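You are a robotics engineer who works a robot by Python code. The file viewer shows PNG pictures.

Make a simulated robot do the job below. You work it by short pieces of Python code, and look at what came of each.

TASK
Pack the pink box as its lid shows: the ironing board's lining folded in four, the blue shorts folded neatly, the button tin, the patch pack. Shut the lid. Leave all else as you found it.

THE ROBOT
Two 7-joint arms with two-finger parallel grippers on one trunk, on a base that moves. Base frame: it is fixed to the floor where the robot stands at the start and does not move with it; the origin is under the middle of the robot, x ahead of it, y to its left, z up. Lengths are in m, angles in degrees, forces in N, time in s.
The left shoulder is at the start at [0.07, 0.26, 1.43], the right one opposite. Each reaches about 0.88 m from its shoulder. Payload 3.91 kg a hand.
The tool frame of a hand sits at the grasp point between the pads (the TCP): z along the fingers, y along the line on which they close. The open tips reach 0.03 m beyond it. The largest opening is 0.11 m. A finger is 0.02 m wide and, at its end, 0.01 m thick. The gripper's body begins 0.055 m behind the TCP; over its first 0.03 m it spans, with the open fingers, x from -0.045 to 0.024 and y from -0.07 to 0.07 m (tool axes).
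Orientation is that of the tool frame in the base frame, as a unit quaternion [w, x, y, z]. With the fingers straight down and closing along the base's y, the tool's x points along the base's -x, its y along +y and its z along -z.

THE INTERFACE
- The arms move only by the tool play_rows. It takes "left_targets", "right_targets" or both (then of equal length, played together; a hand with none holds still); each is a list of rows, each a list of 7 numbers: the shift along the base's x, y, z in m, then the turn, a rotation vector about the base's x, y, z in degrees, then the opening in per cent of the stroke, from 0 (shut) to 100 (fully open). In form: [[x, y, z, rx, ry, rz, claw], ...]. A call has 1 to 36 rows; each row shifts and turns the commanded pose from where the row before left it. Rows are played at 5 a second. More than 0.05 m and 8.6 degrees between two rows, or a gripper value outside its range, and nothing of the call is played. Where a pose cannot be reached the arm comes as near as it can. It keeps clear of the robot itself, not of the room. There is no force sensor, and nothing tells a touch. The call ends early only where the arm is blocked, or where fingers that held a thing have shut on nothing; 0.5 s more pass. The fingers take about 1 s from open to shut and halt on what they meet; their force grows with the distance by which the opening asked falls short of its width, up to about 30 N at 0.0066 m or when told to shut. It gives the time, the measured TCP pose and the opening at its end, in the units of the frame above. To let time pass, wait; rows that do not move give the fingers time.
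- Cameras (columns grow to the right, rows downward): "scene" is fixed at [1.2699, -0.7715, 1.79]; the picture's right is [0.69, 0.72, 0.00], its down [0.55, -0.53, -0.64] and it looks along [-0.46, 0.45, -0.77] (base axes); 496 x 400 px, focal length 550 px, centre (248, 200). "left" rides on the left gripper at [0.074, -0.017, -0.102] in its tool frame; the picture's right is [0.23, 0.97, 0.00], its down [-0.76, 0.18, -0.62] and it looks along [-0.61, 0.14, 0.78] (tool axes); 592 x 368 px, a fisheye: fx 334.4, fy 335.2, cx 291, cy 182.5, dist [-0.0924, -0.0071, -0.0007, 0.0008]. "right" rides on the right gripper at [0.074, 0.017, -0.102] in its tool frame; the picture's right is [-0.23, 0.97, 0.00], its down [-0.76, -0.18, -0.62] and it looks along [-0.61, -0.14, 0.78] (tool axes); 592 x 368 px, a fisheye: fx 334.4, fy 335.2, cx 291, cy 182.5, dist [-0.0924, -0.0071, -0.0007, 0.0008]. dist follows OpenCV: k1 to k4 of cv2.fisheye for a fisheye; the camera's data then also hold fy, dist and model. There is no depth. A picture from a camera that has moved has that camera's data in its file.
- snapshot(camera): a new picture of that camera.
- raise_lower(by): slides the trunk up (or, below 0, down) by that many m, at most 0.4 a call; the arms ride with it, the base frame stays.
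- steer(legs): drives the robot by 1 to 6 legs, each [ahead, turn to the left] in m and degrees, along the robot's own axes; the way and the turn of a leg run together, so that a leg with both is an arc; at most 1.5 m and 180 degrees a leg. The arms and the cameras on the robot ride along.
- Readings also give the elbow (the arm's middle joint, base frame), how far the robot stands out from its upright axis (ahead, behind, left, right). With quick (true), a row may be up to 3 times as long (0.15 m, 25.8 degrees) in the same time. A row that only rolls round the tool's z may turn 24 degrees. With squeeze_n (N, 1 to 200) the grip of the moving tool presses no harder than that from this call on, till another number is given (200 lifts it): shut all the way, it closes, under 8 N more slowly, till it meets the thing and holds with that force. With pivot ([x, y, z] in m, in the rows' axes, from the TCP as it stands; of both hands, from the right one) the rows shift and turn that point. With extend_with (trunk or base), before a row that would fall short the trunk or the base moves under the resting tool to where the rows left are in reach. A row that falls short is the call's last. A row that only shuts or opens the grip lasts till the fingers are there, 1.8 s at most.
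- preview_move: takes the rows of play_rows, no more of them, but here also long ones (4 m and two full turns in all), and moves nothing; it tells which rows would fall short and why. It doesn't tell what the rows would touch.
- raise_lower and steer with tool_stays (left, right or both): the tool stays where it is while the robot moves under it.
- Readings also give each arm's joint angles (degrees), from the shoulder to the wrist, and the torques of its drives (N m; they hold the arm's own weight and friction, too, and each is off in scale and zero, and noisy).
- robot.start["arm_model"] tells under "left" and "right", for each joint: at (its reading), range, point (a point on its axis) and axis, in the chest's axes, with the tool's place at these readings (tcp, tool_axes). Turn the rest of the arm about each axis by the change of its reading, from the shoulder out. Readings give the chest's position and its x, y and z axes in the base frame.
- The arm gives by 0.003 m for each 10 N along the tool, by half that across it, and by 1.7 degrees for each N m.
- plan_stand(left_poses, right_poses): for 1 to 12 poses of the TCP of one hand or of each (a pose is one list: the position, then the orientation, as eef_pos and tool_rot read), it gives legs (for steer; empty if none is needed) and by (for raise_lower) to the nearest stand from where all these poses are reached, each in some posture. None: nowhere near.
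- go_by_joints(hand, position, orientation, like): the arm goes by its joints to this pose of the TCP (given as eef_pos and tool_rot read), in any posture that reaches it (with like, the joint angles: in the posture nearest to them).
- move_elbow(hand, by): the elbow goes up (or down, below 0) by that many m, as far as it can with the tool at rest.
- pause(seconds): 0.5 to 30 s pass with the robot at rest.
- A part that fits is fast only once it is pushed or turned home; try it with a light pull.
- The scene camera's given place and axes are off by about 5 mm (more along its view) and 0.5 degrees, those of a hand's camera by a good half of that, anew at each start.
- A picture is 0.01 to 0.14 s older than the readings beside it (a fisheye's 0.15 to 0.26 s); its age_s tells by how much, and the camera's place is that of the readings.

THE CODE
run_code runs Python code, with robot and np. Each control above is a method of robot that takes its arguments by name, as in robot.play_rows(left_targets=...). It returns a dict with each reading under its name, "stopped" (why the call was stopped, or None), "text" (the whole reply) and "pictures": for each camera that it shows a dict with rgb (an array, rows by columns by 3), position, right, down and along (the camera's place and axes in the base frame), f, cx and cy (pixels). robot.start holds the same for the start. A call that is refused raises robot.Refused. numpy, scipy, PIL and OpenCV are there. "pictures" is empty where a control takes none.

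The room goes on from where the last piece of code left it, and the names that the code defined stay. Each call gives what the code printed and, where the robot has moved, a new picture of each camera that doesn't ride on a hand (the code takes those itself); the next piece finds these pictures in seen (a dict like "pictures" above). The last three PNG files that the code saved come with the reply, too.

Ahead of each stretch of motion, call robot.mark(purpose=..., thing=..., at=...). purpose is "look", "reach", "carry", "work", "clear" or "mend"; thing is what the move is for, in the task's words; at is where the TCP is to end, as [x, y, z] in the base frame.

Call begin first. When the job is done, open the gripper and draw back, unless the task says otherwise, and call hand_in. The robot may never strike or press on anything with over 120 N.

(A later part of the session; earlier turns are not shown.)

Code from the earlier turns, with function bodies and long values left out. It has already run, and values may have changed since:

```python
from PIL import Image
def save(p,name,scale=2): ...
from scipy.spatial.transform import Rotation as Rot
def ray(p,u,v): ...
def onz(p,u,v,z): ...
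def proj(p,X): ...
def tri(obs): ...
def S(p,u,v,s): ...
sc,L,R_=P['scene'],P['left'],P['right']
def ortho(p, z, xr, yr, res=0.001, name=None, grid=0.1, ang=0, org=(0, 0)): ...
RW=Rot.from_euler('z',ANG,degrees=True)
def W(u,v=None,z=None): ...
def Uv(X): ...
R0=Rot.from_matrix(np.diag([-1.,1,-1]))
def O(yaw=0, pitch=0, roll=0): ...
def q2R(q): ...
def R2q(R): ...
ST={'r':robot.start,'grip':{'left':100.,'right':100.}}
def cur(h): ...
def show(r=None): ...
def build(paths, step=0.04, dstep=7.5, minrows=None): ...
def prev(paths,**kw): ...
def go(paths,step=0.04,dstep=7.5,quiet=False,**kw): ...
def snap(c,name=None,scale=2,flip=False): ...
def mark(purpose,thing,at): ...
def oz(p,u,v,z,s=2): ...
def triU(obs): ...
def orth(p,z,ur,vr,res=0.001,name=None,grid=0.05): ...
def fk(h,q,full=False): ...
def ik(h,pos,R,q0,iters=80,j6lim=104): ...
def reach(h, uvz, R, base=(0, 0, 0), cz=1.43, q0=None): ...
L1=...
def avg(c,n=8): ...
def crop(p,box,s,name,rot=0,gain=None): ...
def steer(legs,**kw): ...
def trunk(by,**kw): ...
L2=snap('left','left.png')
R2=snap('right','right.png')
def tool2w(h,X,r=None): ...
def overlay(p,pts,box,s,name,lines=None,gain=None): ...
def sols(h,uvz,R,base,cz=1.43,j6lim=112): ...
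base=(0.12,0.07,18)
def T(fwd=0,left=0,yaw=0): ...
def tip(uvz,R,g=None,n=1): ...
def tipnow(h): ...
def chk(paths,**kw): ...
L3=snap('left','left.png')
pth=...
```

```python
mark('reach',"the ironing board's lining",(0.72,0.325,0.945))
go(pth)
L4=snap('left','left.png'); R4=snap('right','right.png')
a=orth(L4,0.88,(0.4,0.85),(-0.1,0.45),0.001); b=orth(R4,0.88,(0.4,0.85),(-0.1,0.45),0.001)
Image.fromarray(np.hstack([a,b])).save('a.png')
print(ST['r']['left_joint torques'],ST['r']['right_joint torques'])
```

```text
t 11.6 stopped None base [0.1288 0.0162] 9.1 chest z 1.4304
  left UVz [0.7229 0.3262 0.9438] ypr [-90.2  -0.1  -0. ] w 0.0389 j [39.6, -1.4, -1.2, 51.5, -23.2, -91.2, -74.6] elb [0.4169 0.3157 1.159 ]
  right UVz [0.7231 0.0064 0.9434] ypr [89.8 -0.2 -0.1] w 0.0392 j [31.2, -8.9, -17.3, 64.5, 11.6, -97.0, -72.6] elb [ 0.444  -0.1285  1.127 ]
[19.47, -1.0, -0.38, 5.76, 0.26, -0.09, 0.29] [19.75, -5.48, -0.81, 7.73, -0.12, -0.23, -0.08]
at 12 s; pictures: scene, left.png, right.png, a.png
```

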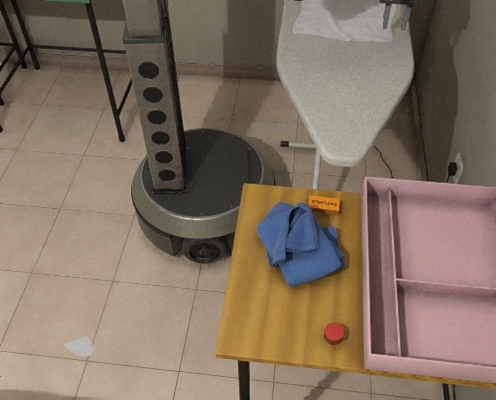

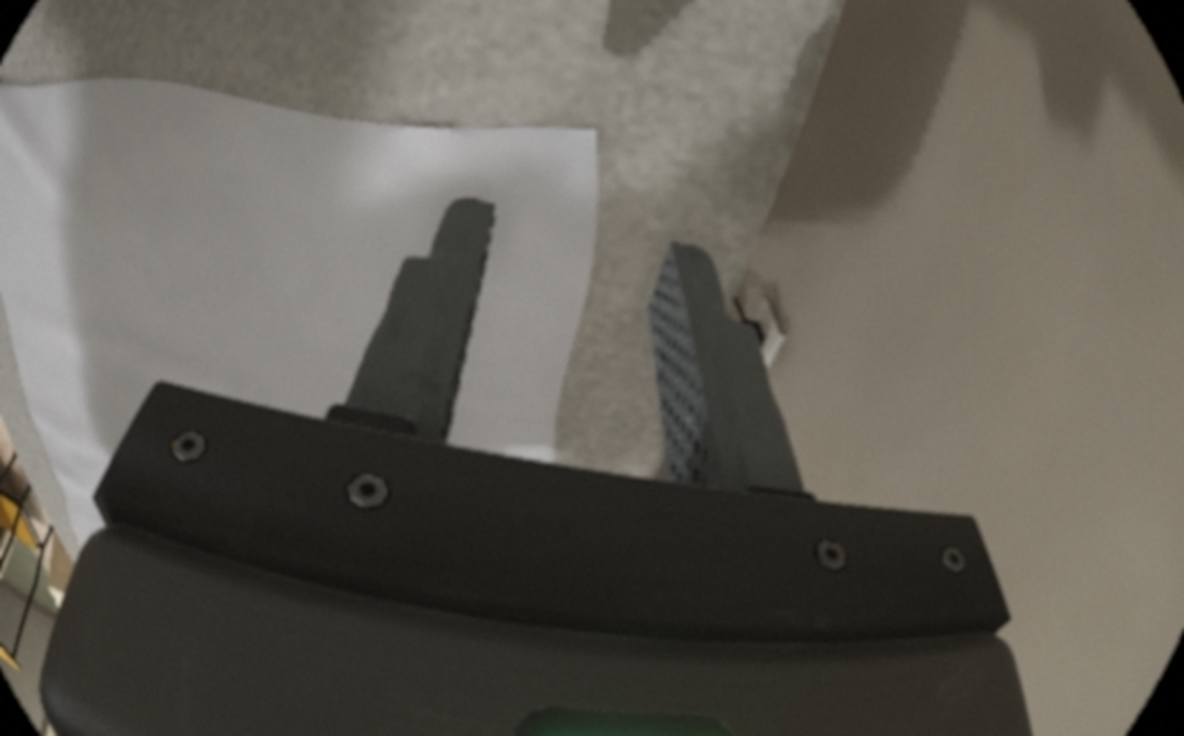

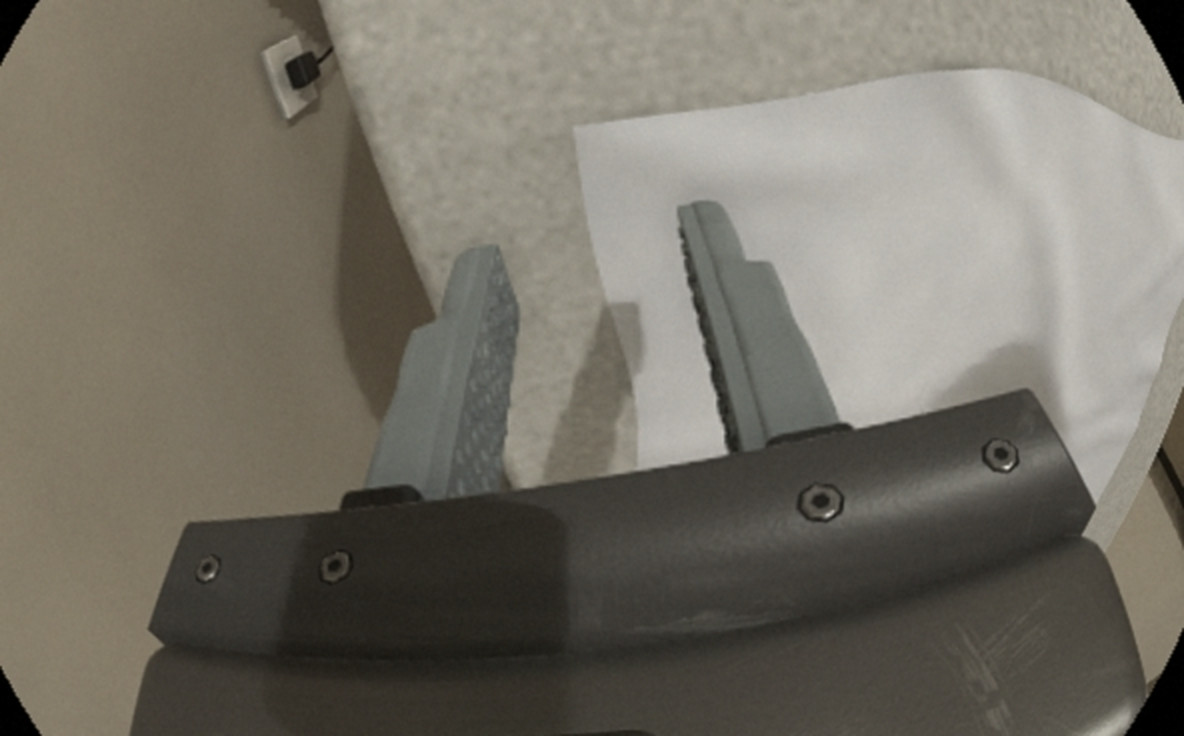

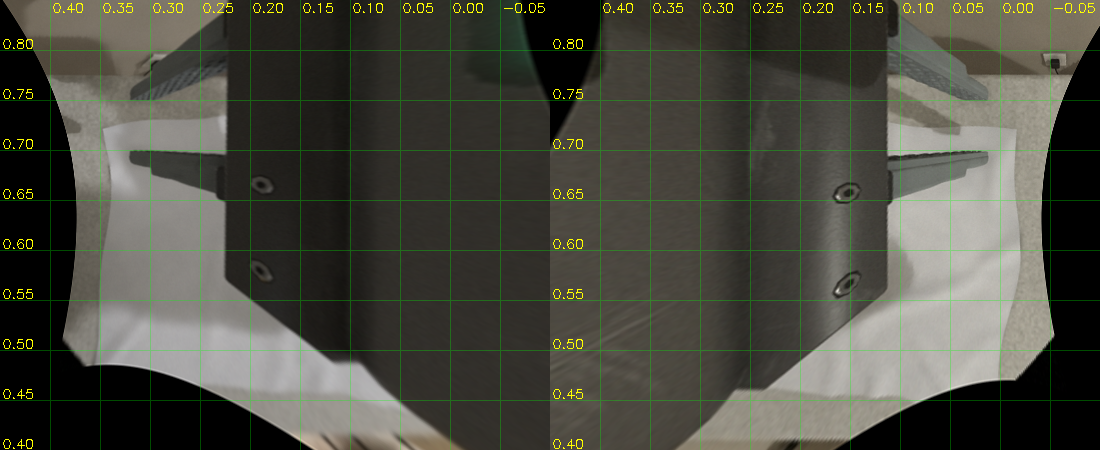

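```python
def tq(): print(' tq',ST['r']['left_joint torques'],ST['r']['right_joint torques'],' tips',tipnow('left'),tipnow('right'))
print('FL',triU([S(L2,685,348,2),S(L3,631,261,2),S(L4,597,129,2)]))
print('FR',triU([S(L1,969,277,2),S(L3,115,128,2),S(R4,573,127,2)]))
mark('reach',"the ironing board's lining",(0.718,0.327,0.908))
go({'left':[tip((0.719,0.328,0.888),T(0,0,-90),36,1),tip((0.719,0.328,0.878),T(0,0,-90),36,2)],
    'right':[tip((0.716,0.003,0.888),T(0,0,90),36,1),tip((0.716,0.003,0.878),T(0,0,90),36,2)]}); tq()
L5=snap('left','left.png'); R5=snap('right','right.png')
```

```text
FL (array([0.7234, 0.3456, 0.8779]), [0.002, 0.0017, 0.002])
FR (array([ 0.7189, -0.0172,  0.8812]), [0.0012, 0.0027, 0.0021])
t 12.5 stopped None base [0.1288 0.0162] 9.1 chest z 1.4306
  left UVz [0.718  0.3284 0.9106] ypr [-89.7  -0.2   0.2] w 0.0389 j [40.0, -0.4, -4.0, 44.6, -21.4, -84.1, -74.5] elb [0.4177 0.3214 1.161 ]
  right UVz [0.7157 0.003  0.9104] ypr [89.8 -0.1 -0. ] w 0.0389 j [30.0, -9.1, -16.2, 60.2, 10.6, -91.5, -72.5] elb [ 0.4362 -0.1285  1.123 ]
 tq [18.17, -0.26, -0.3, 4.93, 0.09, -0.08, 0.22] [17.9, -5.26, -0.86, 6.04, -0.18, -0.19, -0.1]  tips [0.7181 0.3285 0.8806] [0.7157 0.003  0.8804]
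at 12 s; pictures: scene, left.png, right.png
```

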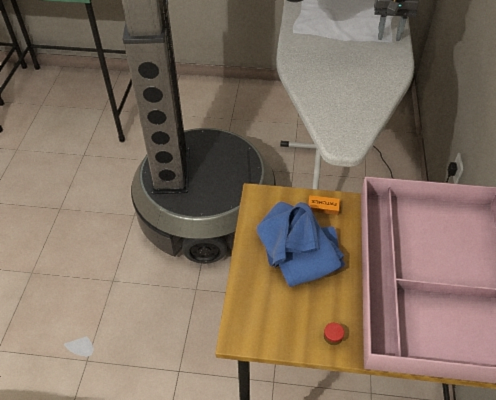

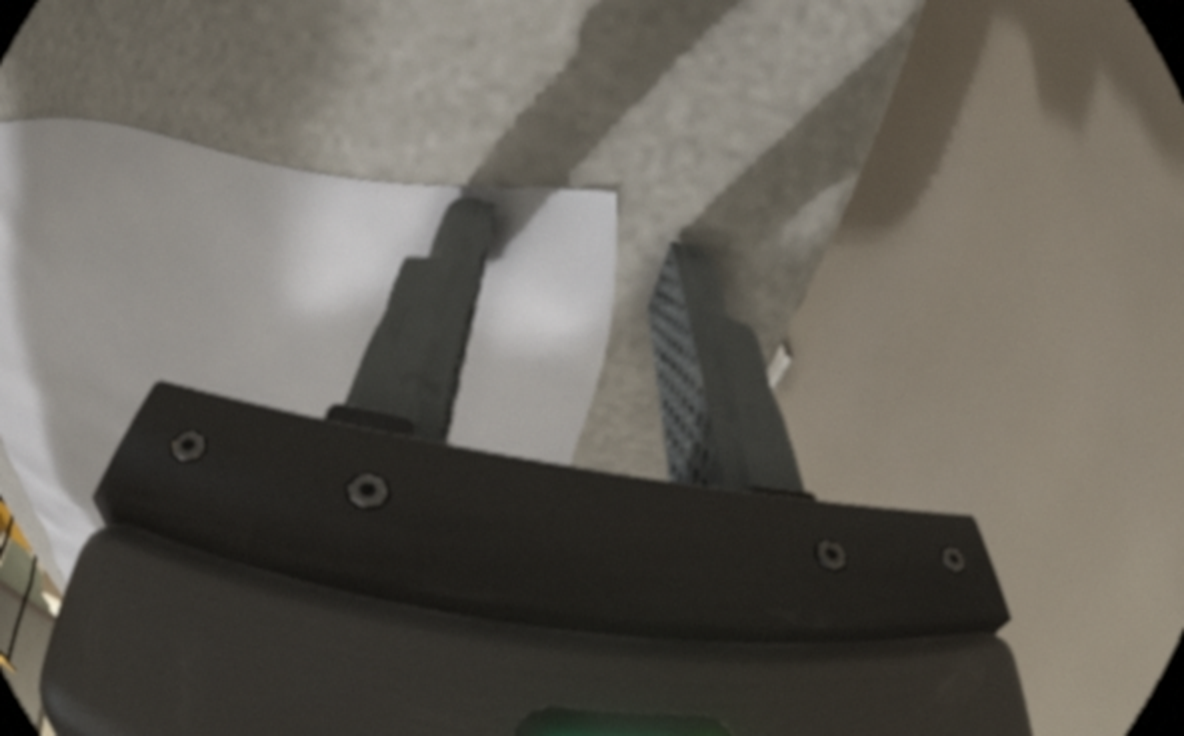

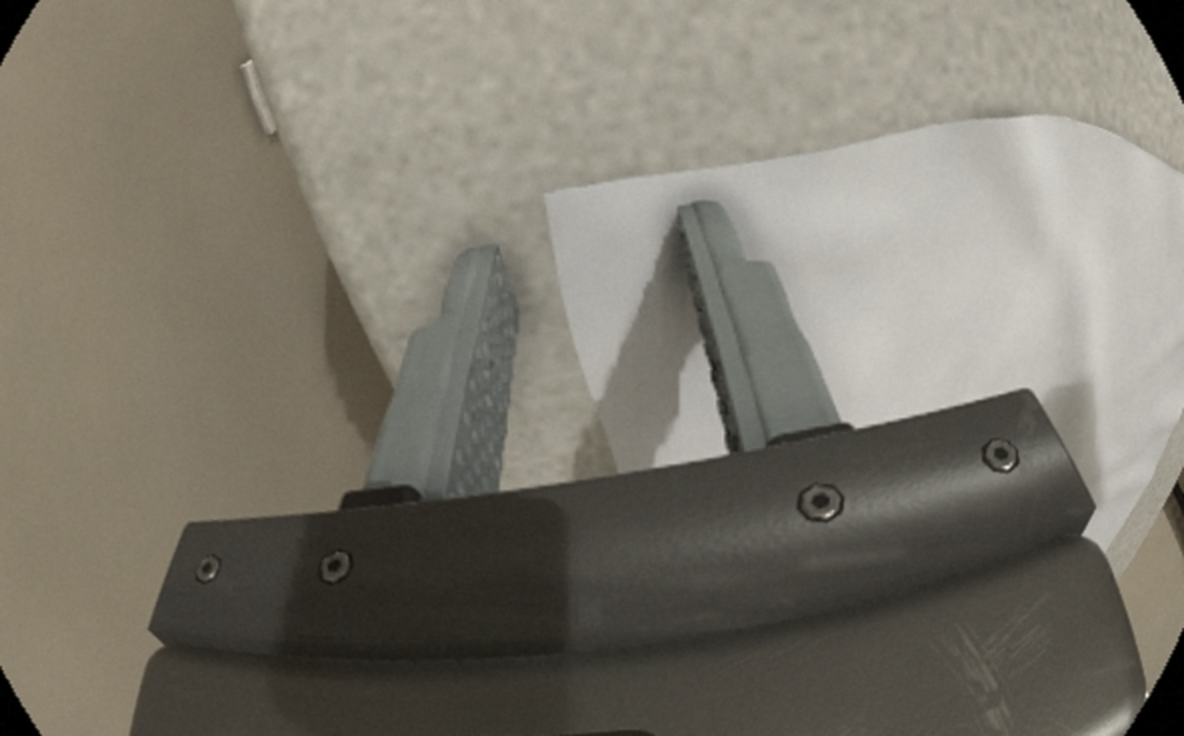

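```python
CMD={'left':(W(0.719,0.328,0.908),T(0,0,-90)),'right':(W(0.716,0.003,0.908),T(0,0,90))}
def meas(h): r=ST['r']; return np.array(r[h+'_eef_pos']),q2R(r[h+'_tool_rot'])
def cur(h): return CMD[h]
def sync(hs=('left','right')):
    for h in hs: CMD[h]=meas(h)
def tipnow(h):
    p,R=meas(h); return Uv(p+R.apply([0,0,0.03]))
def go(paths,step=0.04,dstep=7.5,quiet=False,**kw):
    rows=build(paths,step,dstep); n=len(list(rows.values())[0])
    for a in range(0,n,36):
        r=robot.play_rows(**{h+'_targets':v[a:a+36] for h,v in rows.items()},**kw)
        ST['r']=r
        for h in rows:
            ST['grip'][h]=rows[h][a:a+36][-1][6]
            p,R=CMD[h]
            for w in rows[h][a:a+36]: p=p+np.array(w[:3]); R=Rot.from_rotvec(w[3:6],degrees=True)*R
            CMD[h]=(p,R)
        if r['stopped'] or 'short' in r['text']: print('STOP',r['text'][:700]); sync(list(rows)); break
    if not quiet:
        show(); print('  tips',tipnow('left'),tipnow('right'),'meas-cmd',[np.round(Uv(meas(h)[0]-CMD[h][0])*1000,1) for h in('left','right')])
    return r
_steer,_trunk=steer,trunk
def steer(legs,**kw): r=_steer(legs,**kw); sync(); return r
def trunk(by,**kw): r=_trunk(by,**kw); sync(); return r
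def both(name='h.png',box=(150,30,450,260),s=2):
    l=snap('left'); r=snap('right')
    ims=[np.array(Image.fromarray(p['rgb']).crop(box).resize(((box[2]-box[0])*s,(box[3]-box[1])*s),Image.BICUBIC)) for p in(l,r)]
    Image.fromarray(np.hstack(ims)).save(name); return l,r
mark('work',"the ironing board's lining",(0.718,0.327,0.908))
go({'left':[(None,None,0,1)],'right':[(None,None,0,1)]})
L6=snap('left','left.png'); R6=snap('right','right.png'); tq()
```

```text
t 13.2 stopped None base [0.1288 0.0162] 9.1 chest z 1.4304
  left UVz [0.7177 0.3284 0.9106] ypr [-89.7  -0.2   0.2] w 0.0019 j [39.9, -0.4, -3.9, 44.9, -21.5, -84.3, -74.5] elb [0.4178 0.3215 1.16  ]
  right UVz [0.7146 0.0038 0.9103] ypr [90.2 -0.1  0.5] w 0.0056 j [30.1, -9.3, -15.9, 60.0, 10.4, -91.8, -72.8] elb [ 0.4368 -0.1278  1.123 ]
  tips [0.7178 0.3285 0.8806] [0.7143 0.0037 0.8803] meas-cmd [array([-1.3,  0.4,  2.6]), array([-1.4,  0.8,  2.3])]
 tq [18.25, -0.03, -0.43, 4.98, 0.17, 0.22, 0.26] [18.03, -3.87, -0.77, 6.6, -0.05, 0.38, -0.07]  tips [0.7178 0.3285 0.8806] [0.7143 0.0037 0.8803]
at 13 s; pictures: scene, left.png, right.png
```

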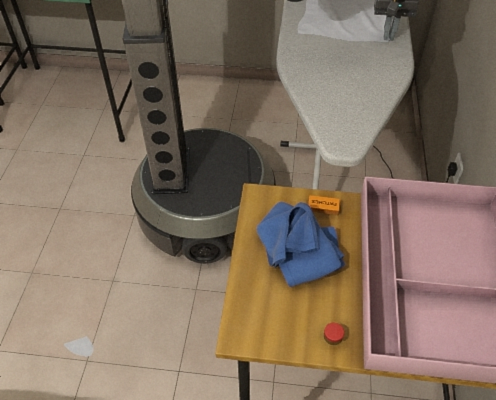

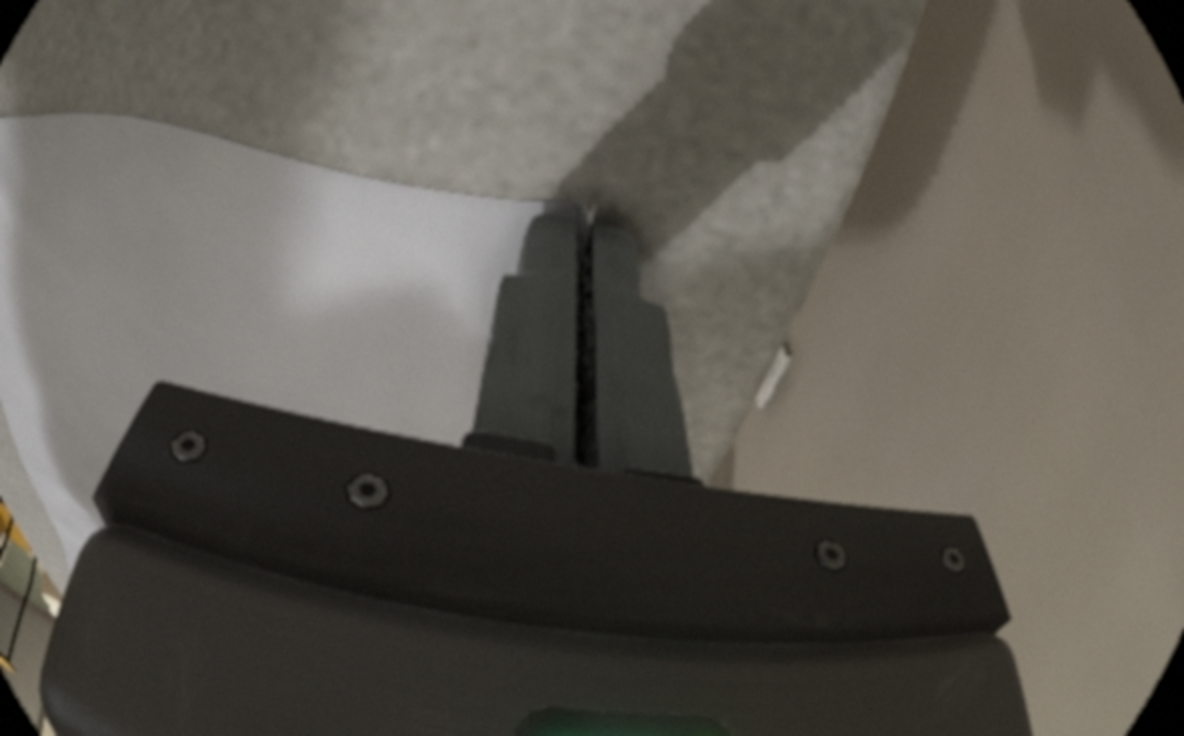

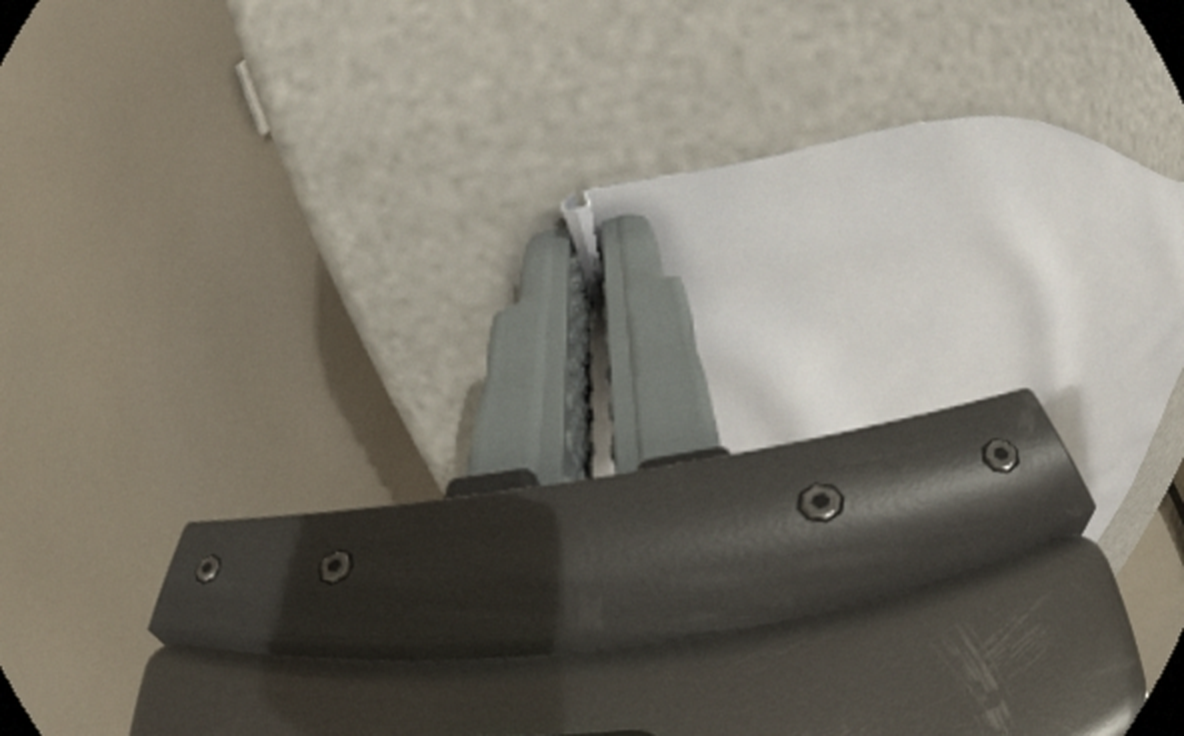

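```python
arc=[(0.695,0.922,3,0.1),(0.645,0.962,14,0.3),(0.585,0.978,28,0.5),(0.53,0.958,36,0.7),(0.485,0.922,40,0.9),(0.460,0.897,40,1.0)]
pth={'left':[tip((u,0.328+0.014*s,z),T(t,0,-90),0,2) for u,z,t,s in arc],
     'right':[tip((u,0.003+0.016*s,z),T(t,0,90),0,2) for u,z,t,s in arc]}
if chk(pth):
    mark('work',"the ironing board's lining",(0.44,0.342,0.92))
    go(pth)
    L7=snap('left','left.png'); R7=snap('right','right.png'); S7=snap('scene'); crop(S7,(260,0,430,90),7,'a.png',gain=(60,210))
```

```text
12 rows: right hand would fall short: row 9, 10, 11, 12 (row 9: joint 2, 5 at its end (1 is at the shoulder); short by 0.031 m and 2.0 degrees; another posture of the arm reaches the last pose; with extend_with the robot looks for a place from which the rows are in reach)
at 13 s; pictures: scene
```

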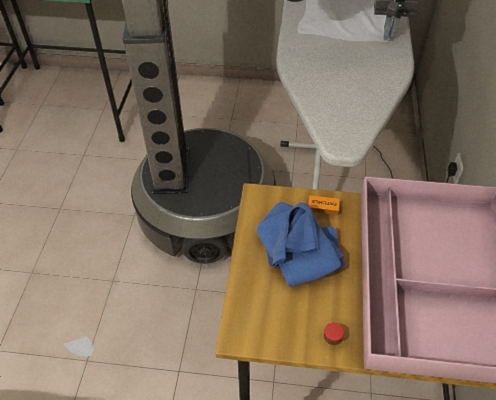

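```python
for f,lt in [(40,15),(35,15),(30,10),(30,20),(25,15)]:
    pth={'left':[tip((u,0.328+0.014*s,z),T(t,0,-90),0,2) for u,z,t,s in arc],
     'right':[tip((u,0.003+0.016*s,z),T(t*f/40,lt*s,90),0,2) for u,z,t,s in arc]}
    print(f,lt)
    if chk(pth):
        mark('work',"the ironing board's lining",(0.44,0.342,0.92))
        go(pth)
        L7=snap('left','left.png'); R7=snap('right','right.png'); S7=snap('scene'); crop(S7,(260,0,430,90),7,'a.png',gain=(60,210))
        break
```

```text
40 15
12 rows: every row is in reach
t 17.6 stopped None base [0.1288 0.0162] 9.1 chest z 1.4298
  left UVz [0.4394 0.3416 0.9204] ypr [-89.8  -0.   40. ] w 0.0019 j [-0.5, 50.0, -62.1, 119.5, 25.2, -51.9, -47.4] elb [0.1211 0.5527 1.166 ]
  right UVz [0.4411 0.0113 0.9193] ypr [ 99.9  11.2 -40.6] w 0.0019 j [56.3, 7.1, -135.6, 115.0, -13.4, -93.3, 66.1] elb [ 0.5416 -0.2066  1.202 ]
  tips [0.4587 0.3417 0.8974] [0.4596 0.019  0.897 ] meas-cmd [array([-1.3, -0.4,  0.4]), array([-0.2,  0.1,  0.1])]
at 18 s; pictures: scene, left.png, right.png, a.png
```

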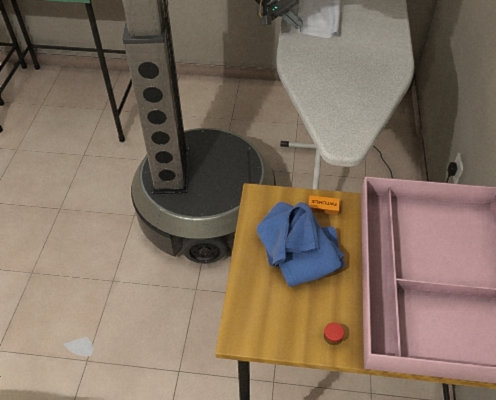

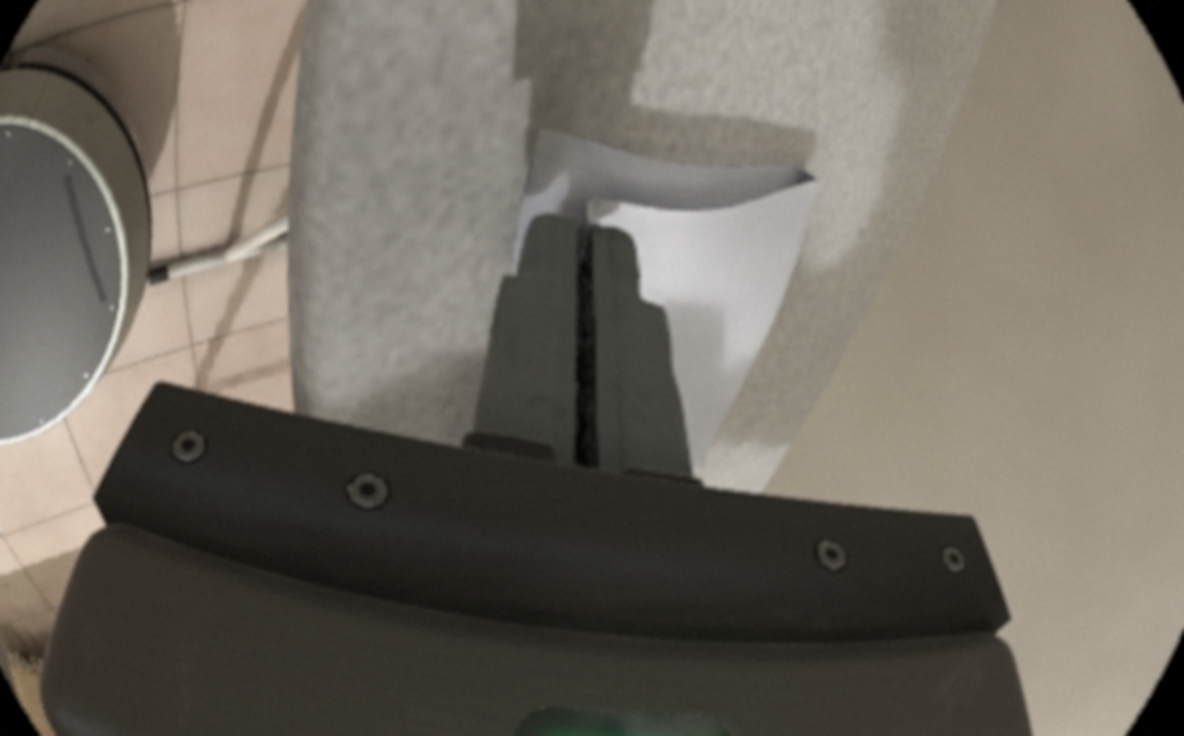

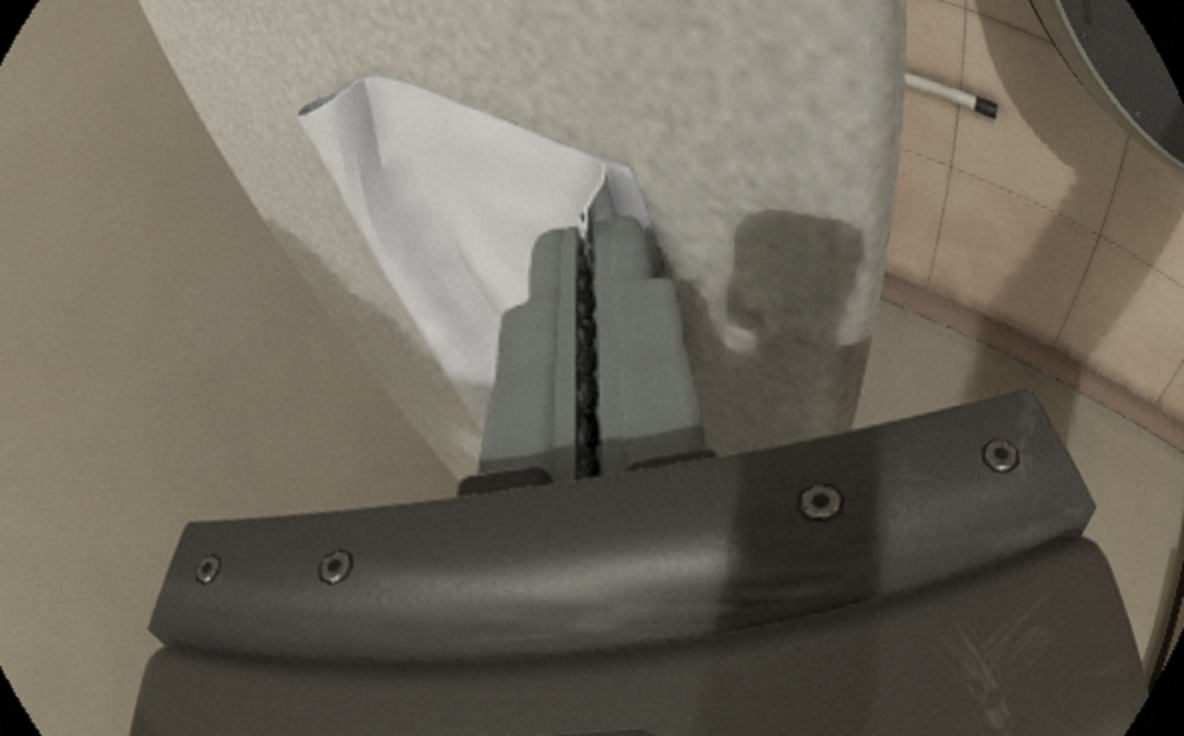

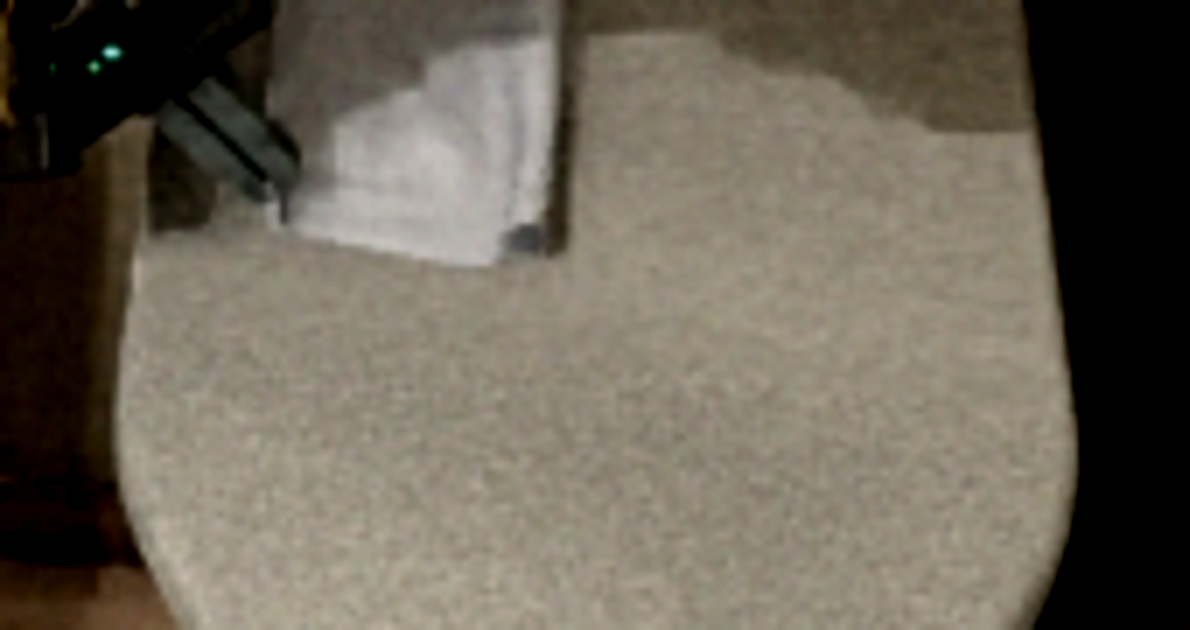

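```python
print('NL',oz(L7,540,130,0.881),'NR',oz(R7,629,167,0.881),'fold L',oz(L7,815,179,0.885),'fold R',oz(R7,300,112,0.885))
crop(L7,(230,50,430,160),6,'a.png',gain=(40,220)); crop(R7,(130,25,350,150),6,'b.png',gain=(40,220))
```

```text
NL [0.4529 0.3683 0.881 ] NR [0.4539 0.0007 0.881 ] fold L [0.5863 0.3498 0.885 ] fold R [0.5964 0.003  0.885 ]
at 18 s; pictures: a.png, b.png
```

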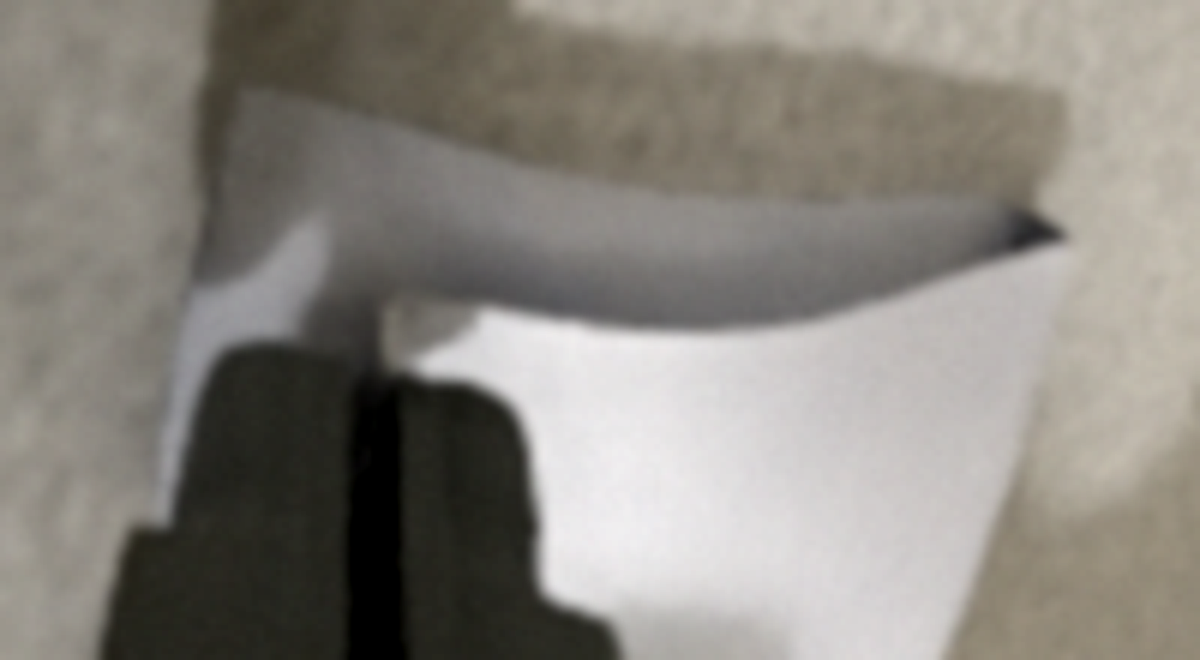

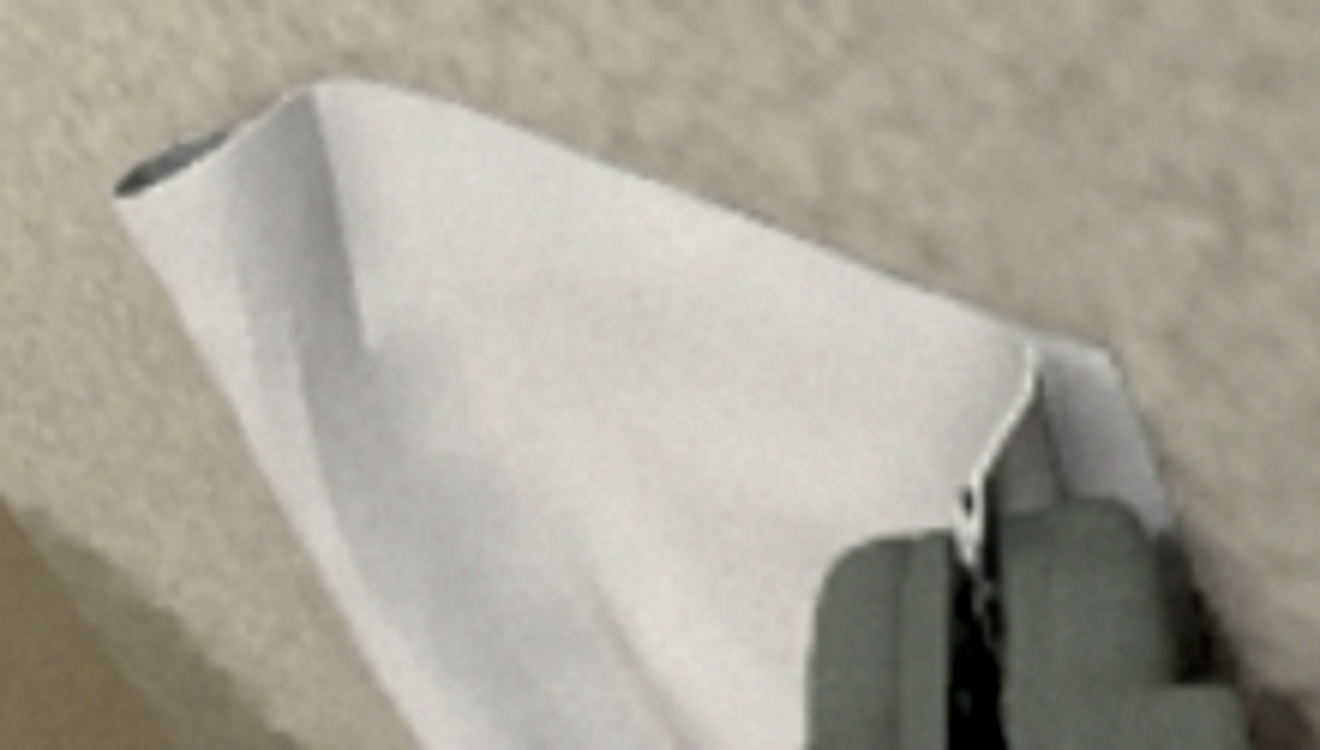

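```python
RL,RR=CMD['left'][1],CMD['right'][1]
pth={'left':[tip((0.460,0.350,0.895),RL,0,1),(None,None,20,1),tip((0.44,0.35,0.915),RL,25,2),tip((0.42,0.35,0.96),T(30,0,-90),36,2)],
     'right':[tip((0.456,0.019,0.895),RR,0,1),(None,None,20,1),tip((0.436,0.015,0.915),RR,25,2),tip((0.43,-0.01,0.96),T(35,20,90),36,2)]}
if chk(pth):
    mark('clear',"the ironing board's lining",(0.40,0.35,0.985))
    go(pth)
    L8=snap('left','left.png'); R8=snap('right','right.png'); S8=snap('scene'); crop(S8,(260,0,430,90),7,'a.png',gain=(60,210))
```

```text
6 rows: every row is in reach
t 20.8 stopped None base [0.1288 0.0162] 9.1 chest z 1.4304
  left UVz [0.4045 0.3503 0.9862] ypr [-89.7   0.1  29.9] w 0.04 j [19.5, 62.5, -72.0, 135.0, -16.7, -66.7, -0.3] elb [0.1758 0.6125 1.244 ]
  right UVz [ 0.4147 -0.021   0.9822] ypr [102.   16.2 -36.7] w 0.04 j [55.6, 16.8, -126.8, 131.9, -29.5, -96.9, 72.3] elb [ 0.5437 -0.2668  1.206 ]
  tips [0.4195 0.3503 0.9602] [ 0.4308 -0.0107  0.9591] meas-cmd [array([-0.5,  0.3,  0.2]), array([ 0.9, -0.7, -0.9])]
at 21 s; pictures: scene, left.png, right.png, a.png
```

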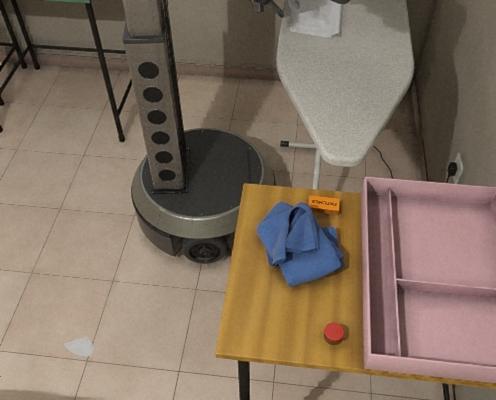

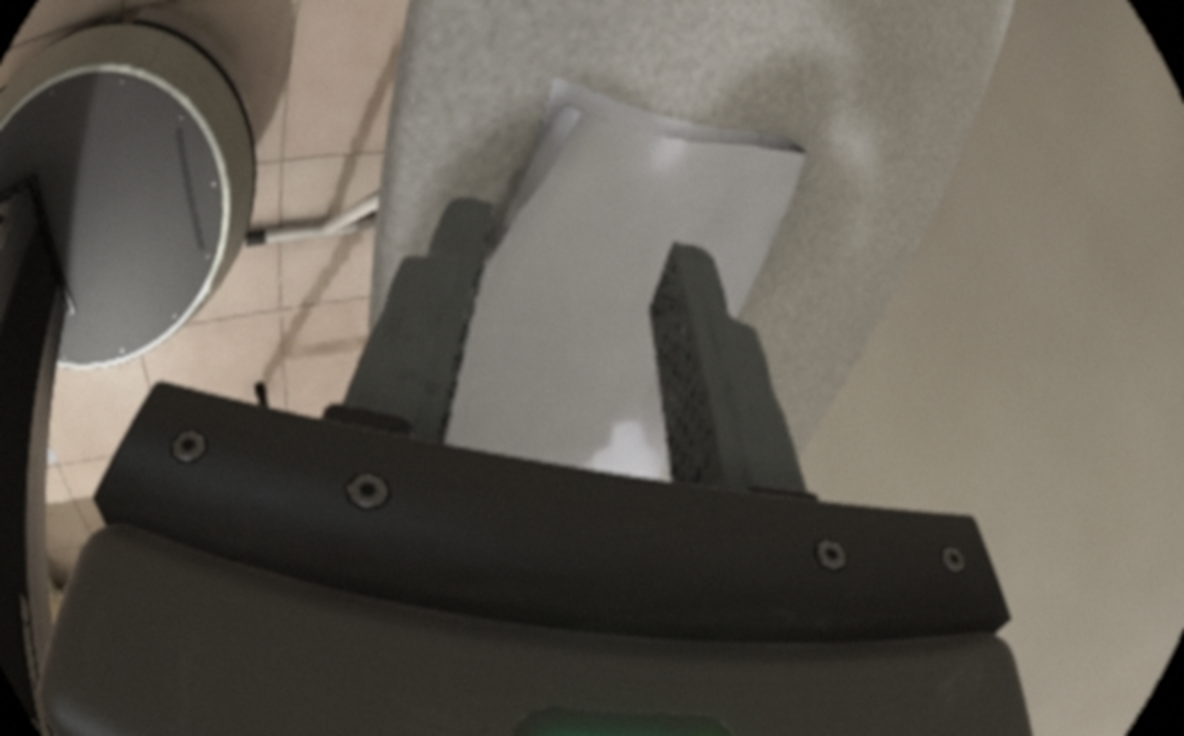

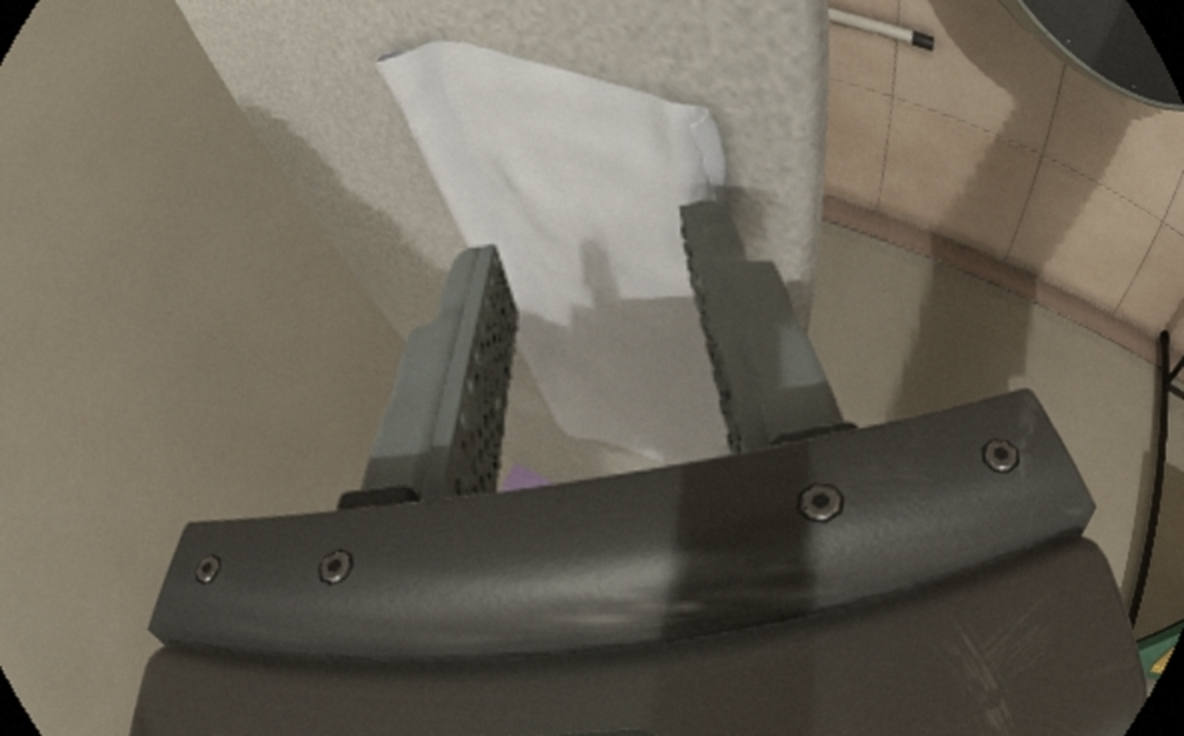

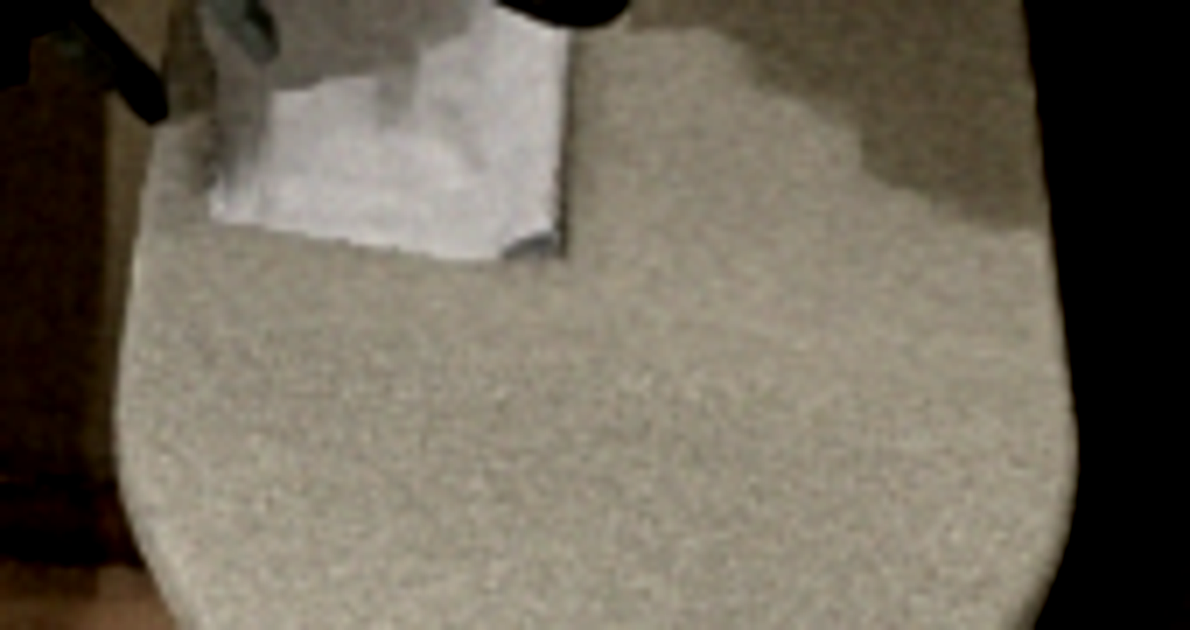

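```python
L8=avg('left',4); R8=avg('right',4)
a=orth(L8,0.882,(0.40,0.65),(-0.05,0.42),0.0004); b=orth(R8,0.882,(0.40,0.65),(-0.05,0.42),0.0004)
im=np.vstack([a,b]).astype(float); Image.fromarray(np.clip((im-70)/150*255,0,255).astype(np.uint8)).save('a.png')
crop(R8,(310,35,380,115),12,'b.png',gain=(100,220))
```

```text
at 21 s; pictures: a.png, b.png
```

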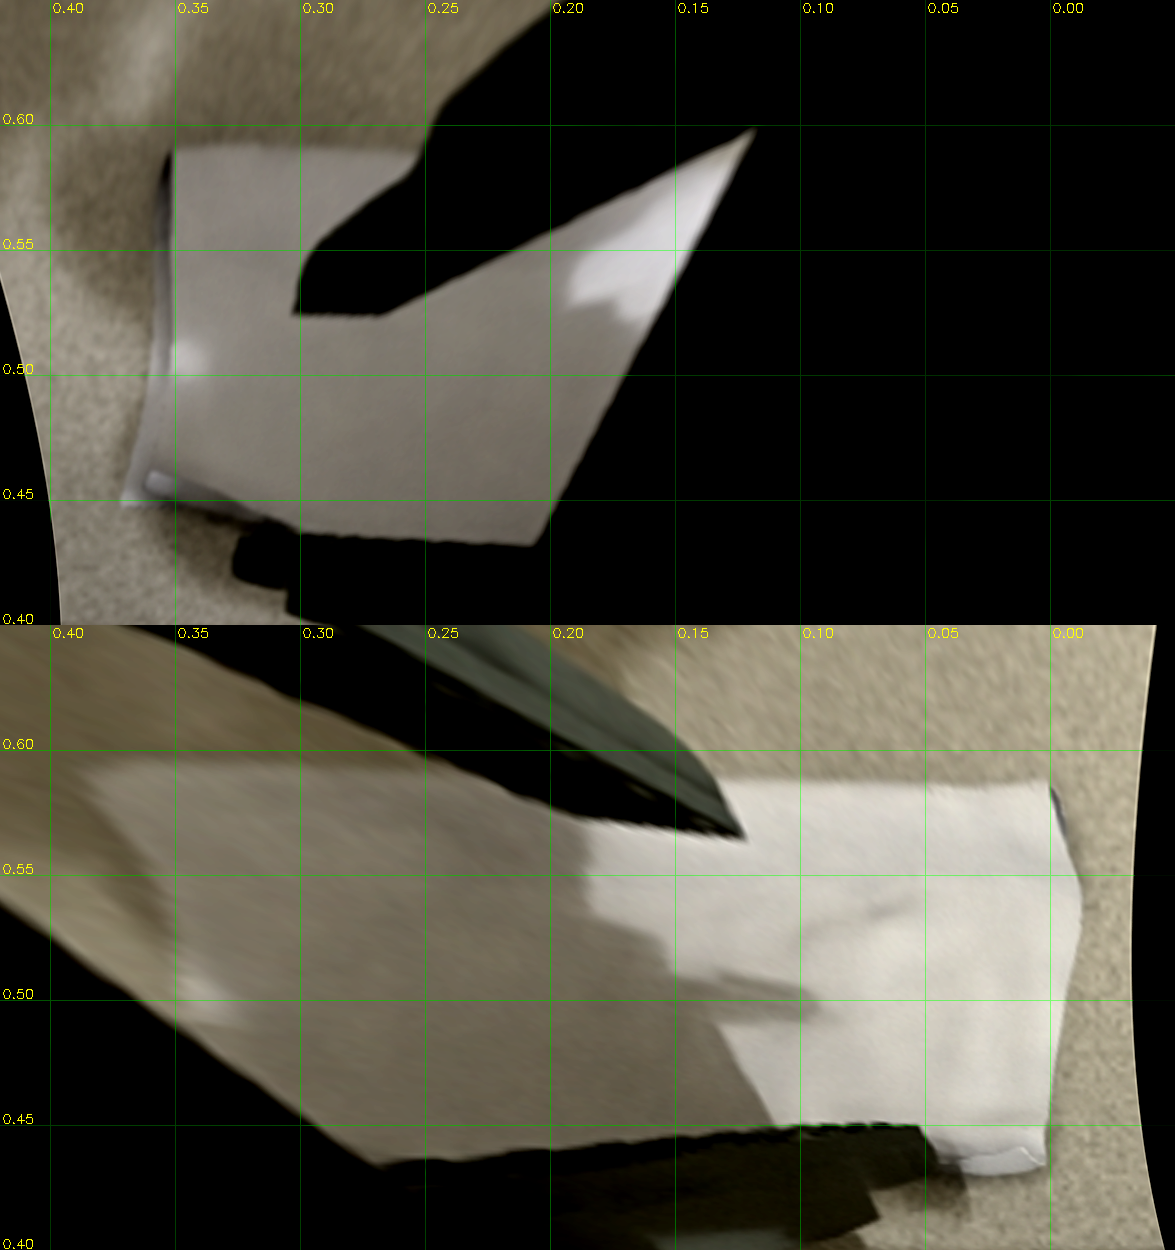

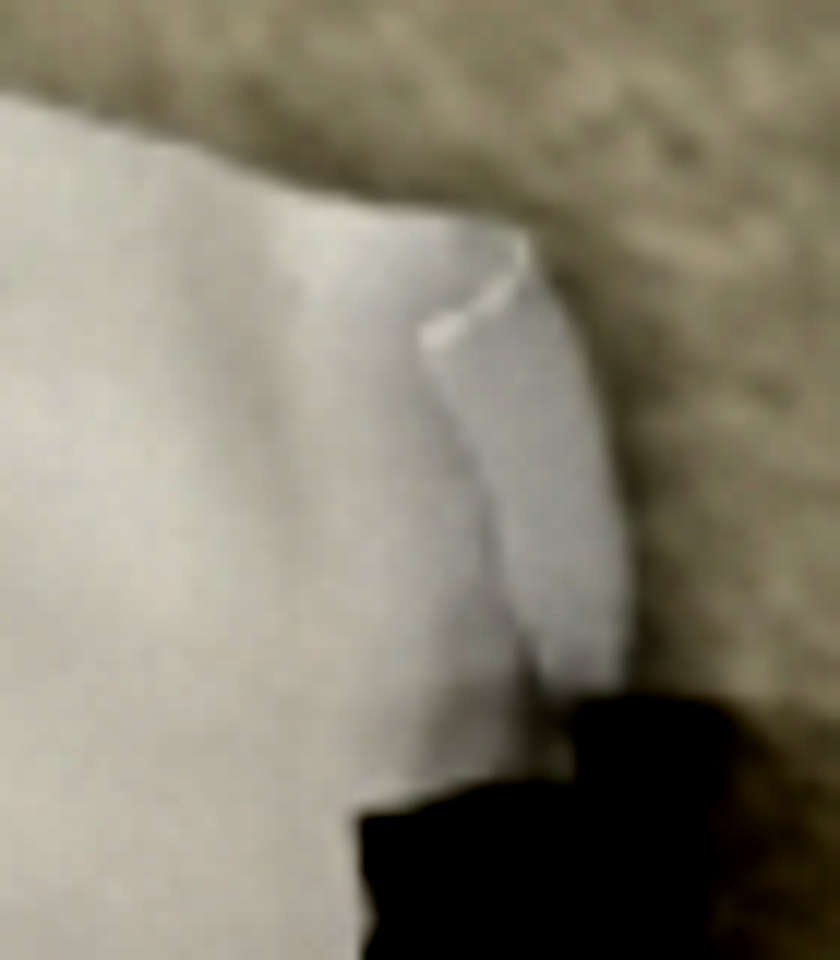

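```python
def tsol(h,uvz,R,base,cz=1.43):
    w=tip(uvz,R); s=sols(h,w[0],R,base,cz)
    print(h,uvz,len(s)); [print('    ',x) for x in (s[:1]+s[len(s)//2:len(s)//2+1]+s[-1:])]
for hd in (-20,-35):
    base=(0.129,0.016,hd); print('heading',hd)
    tsol('left',(0.572,0.012,0.878),T(-8,0,-180),base)
    tsol('right',(0.468,0.016,0.878),T(10,0,0),base)
```

```text
heading -20
left (0.572, 0.012, 0.878) 6
     ([9, -16, 12, 92, -47, -112, -123], [0.33, 0.11, 1.07])
     ([9, -16, 12, 92, -46, -112, -123], [0.33, 0.11, 1.07])
     ([51, 21, -79, 85, -83, -27, -12], [0.59, 0.24, 1.21])
right (0.468, 0.016, 0.878) 8
     ([12, -8, -66, 89, 4, -93, 43], [0.21, -0.21, 1.07])
     ([12, -8, -69, 88, 15, -93, 35], [0.22, -0.21, 1.07])
     ([13, -13, -50, 81, -65, -93, 97], [0.24, -0.18, 1.08])
heading -35
left (0.572, 0.012, 0.878) 7
     ([-2, -8, 13, 107, -13, -111, -145], [0.32, 0.14, 1.05])
     ([0, -14, 22, 106, -30, -112, -137], [0.32, 0.11, 1.06])
     ([40, 39, -69, 100, -83, -30, -3], [0.63, 0.24, 1.2])
right (0.468, 0.016, 0.878) 8
     ([12, -17, -71, 78, 0, -89, 38], [0.18, -0.17, 1.09])
     ([11, -17, -73, 78, 11, -89, 29], [0.18, -0.17, 1.09])
     ([24, -21, -69, 66, -70, -80, 107], [0.26, -0.19, 1.12])
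at 21 s; pictures: none, as the robot has not moved
```

```python
mark('reach',"the ironing board's lining",(0.54,0.15,0.986))
steer([[0,-31]])
pth={'left':[tip((0.56,0.08,0.945),T(12,0,-150),36),tip((0.572,0.010,0.91),T(0,0,-180),36)],
     'right':[tip((0.43,-0.06,0.945),T(22,12,35),36),tip((0.468,0.014,0.91),T(14,0,0),36)]}
chk(pth)
```

```text
t 23.2 stopped None base [0.1268 0.0162] -21.8 chest z 1.4304
  left UVz [0.5385 0.1588 0.9866] ypr [-120.8    0.2   29.9] w 0.04 j [19.7, 62.5, -72.1, 135.1, -17.1, -66.8, 0.2] elb [0.4789 0.502  1.244 ]
  right UVz [ 0.3557 -0.1642  0.9824] ypr [ 71.   16.1 -36.7] w 0.04 j [55.6, 16.8, -126.7, 132.0, -29.6, -96.8, 72.3] elb [ 0.3393 -0.4417  1.206 ]
12 rows: right hand would fall short: row 12 (row 12: the arm would meet the robot's body; short by 0.005 m and 2.0 degrees; another posture of the arm reaches the last pose; with extend_with the robot looks for a place from which the rows are in reach)
at 23 s; pictures: scene
```

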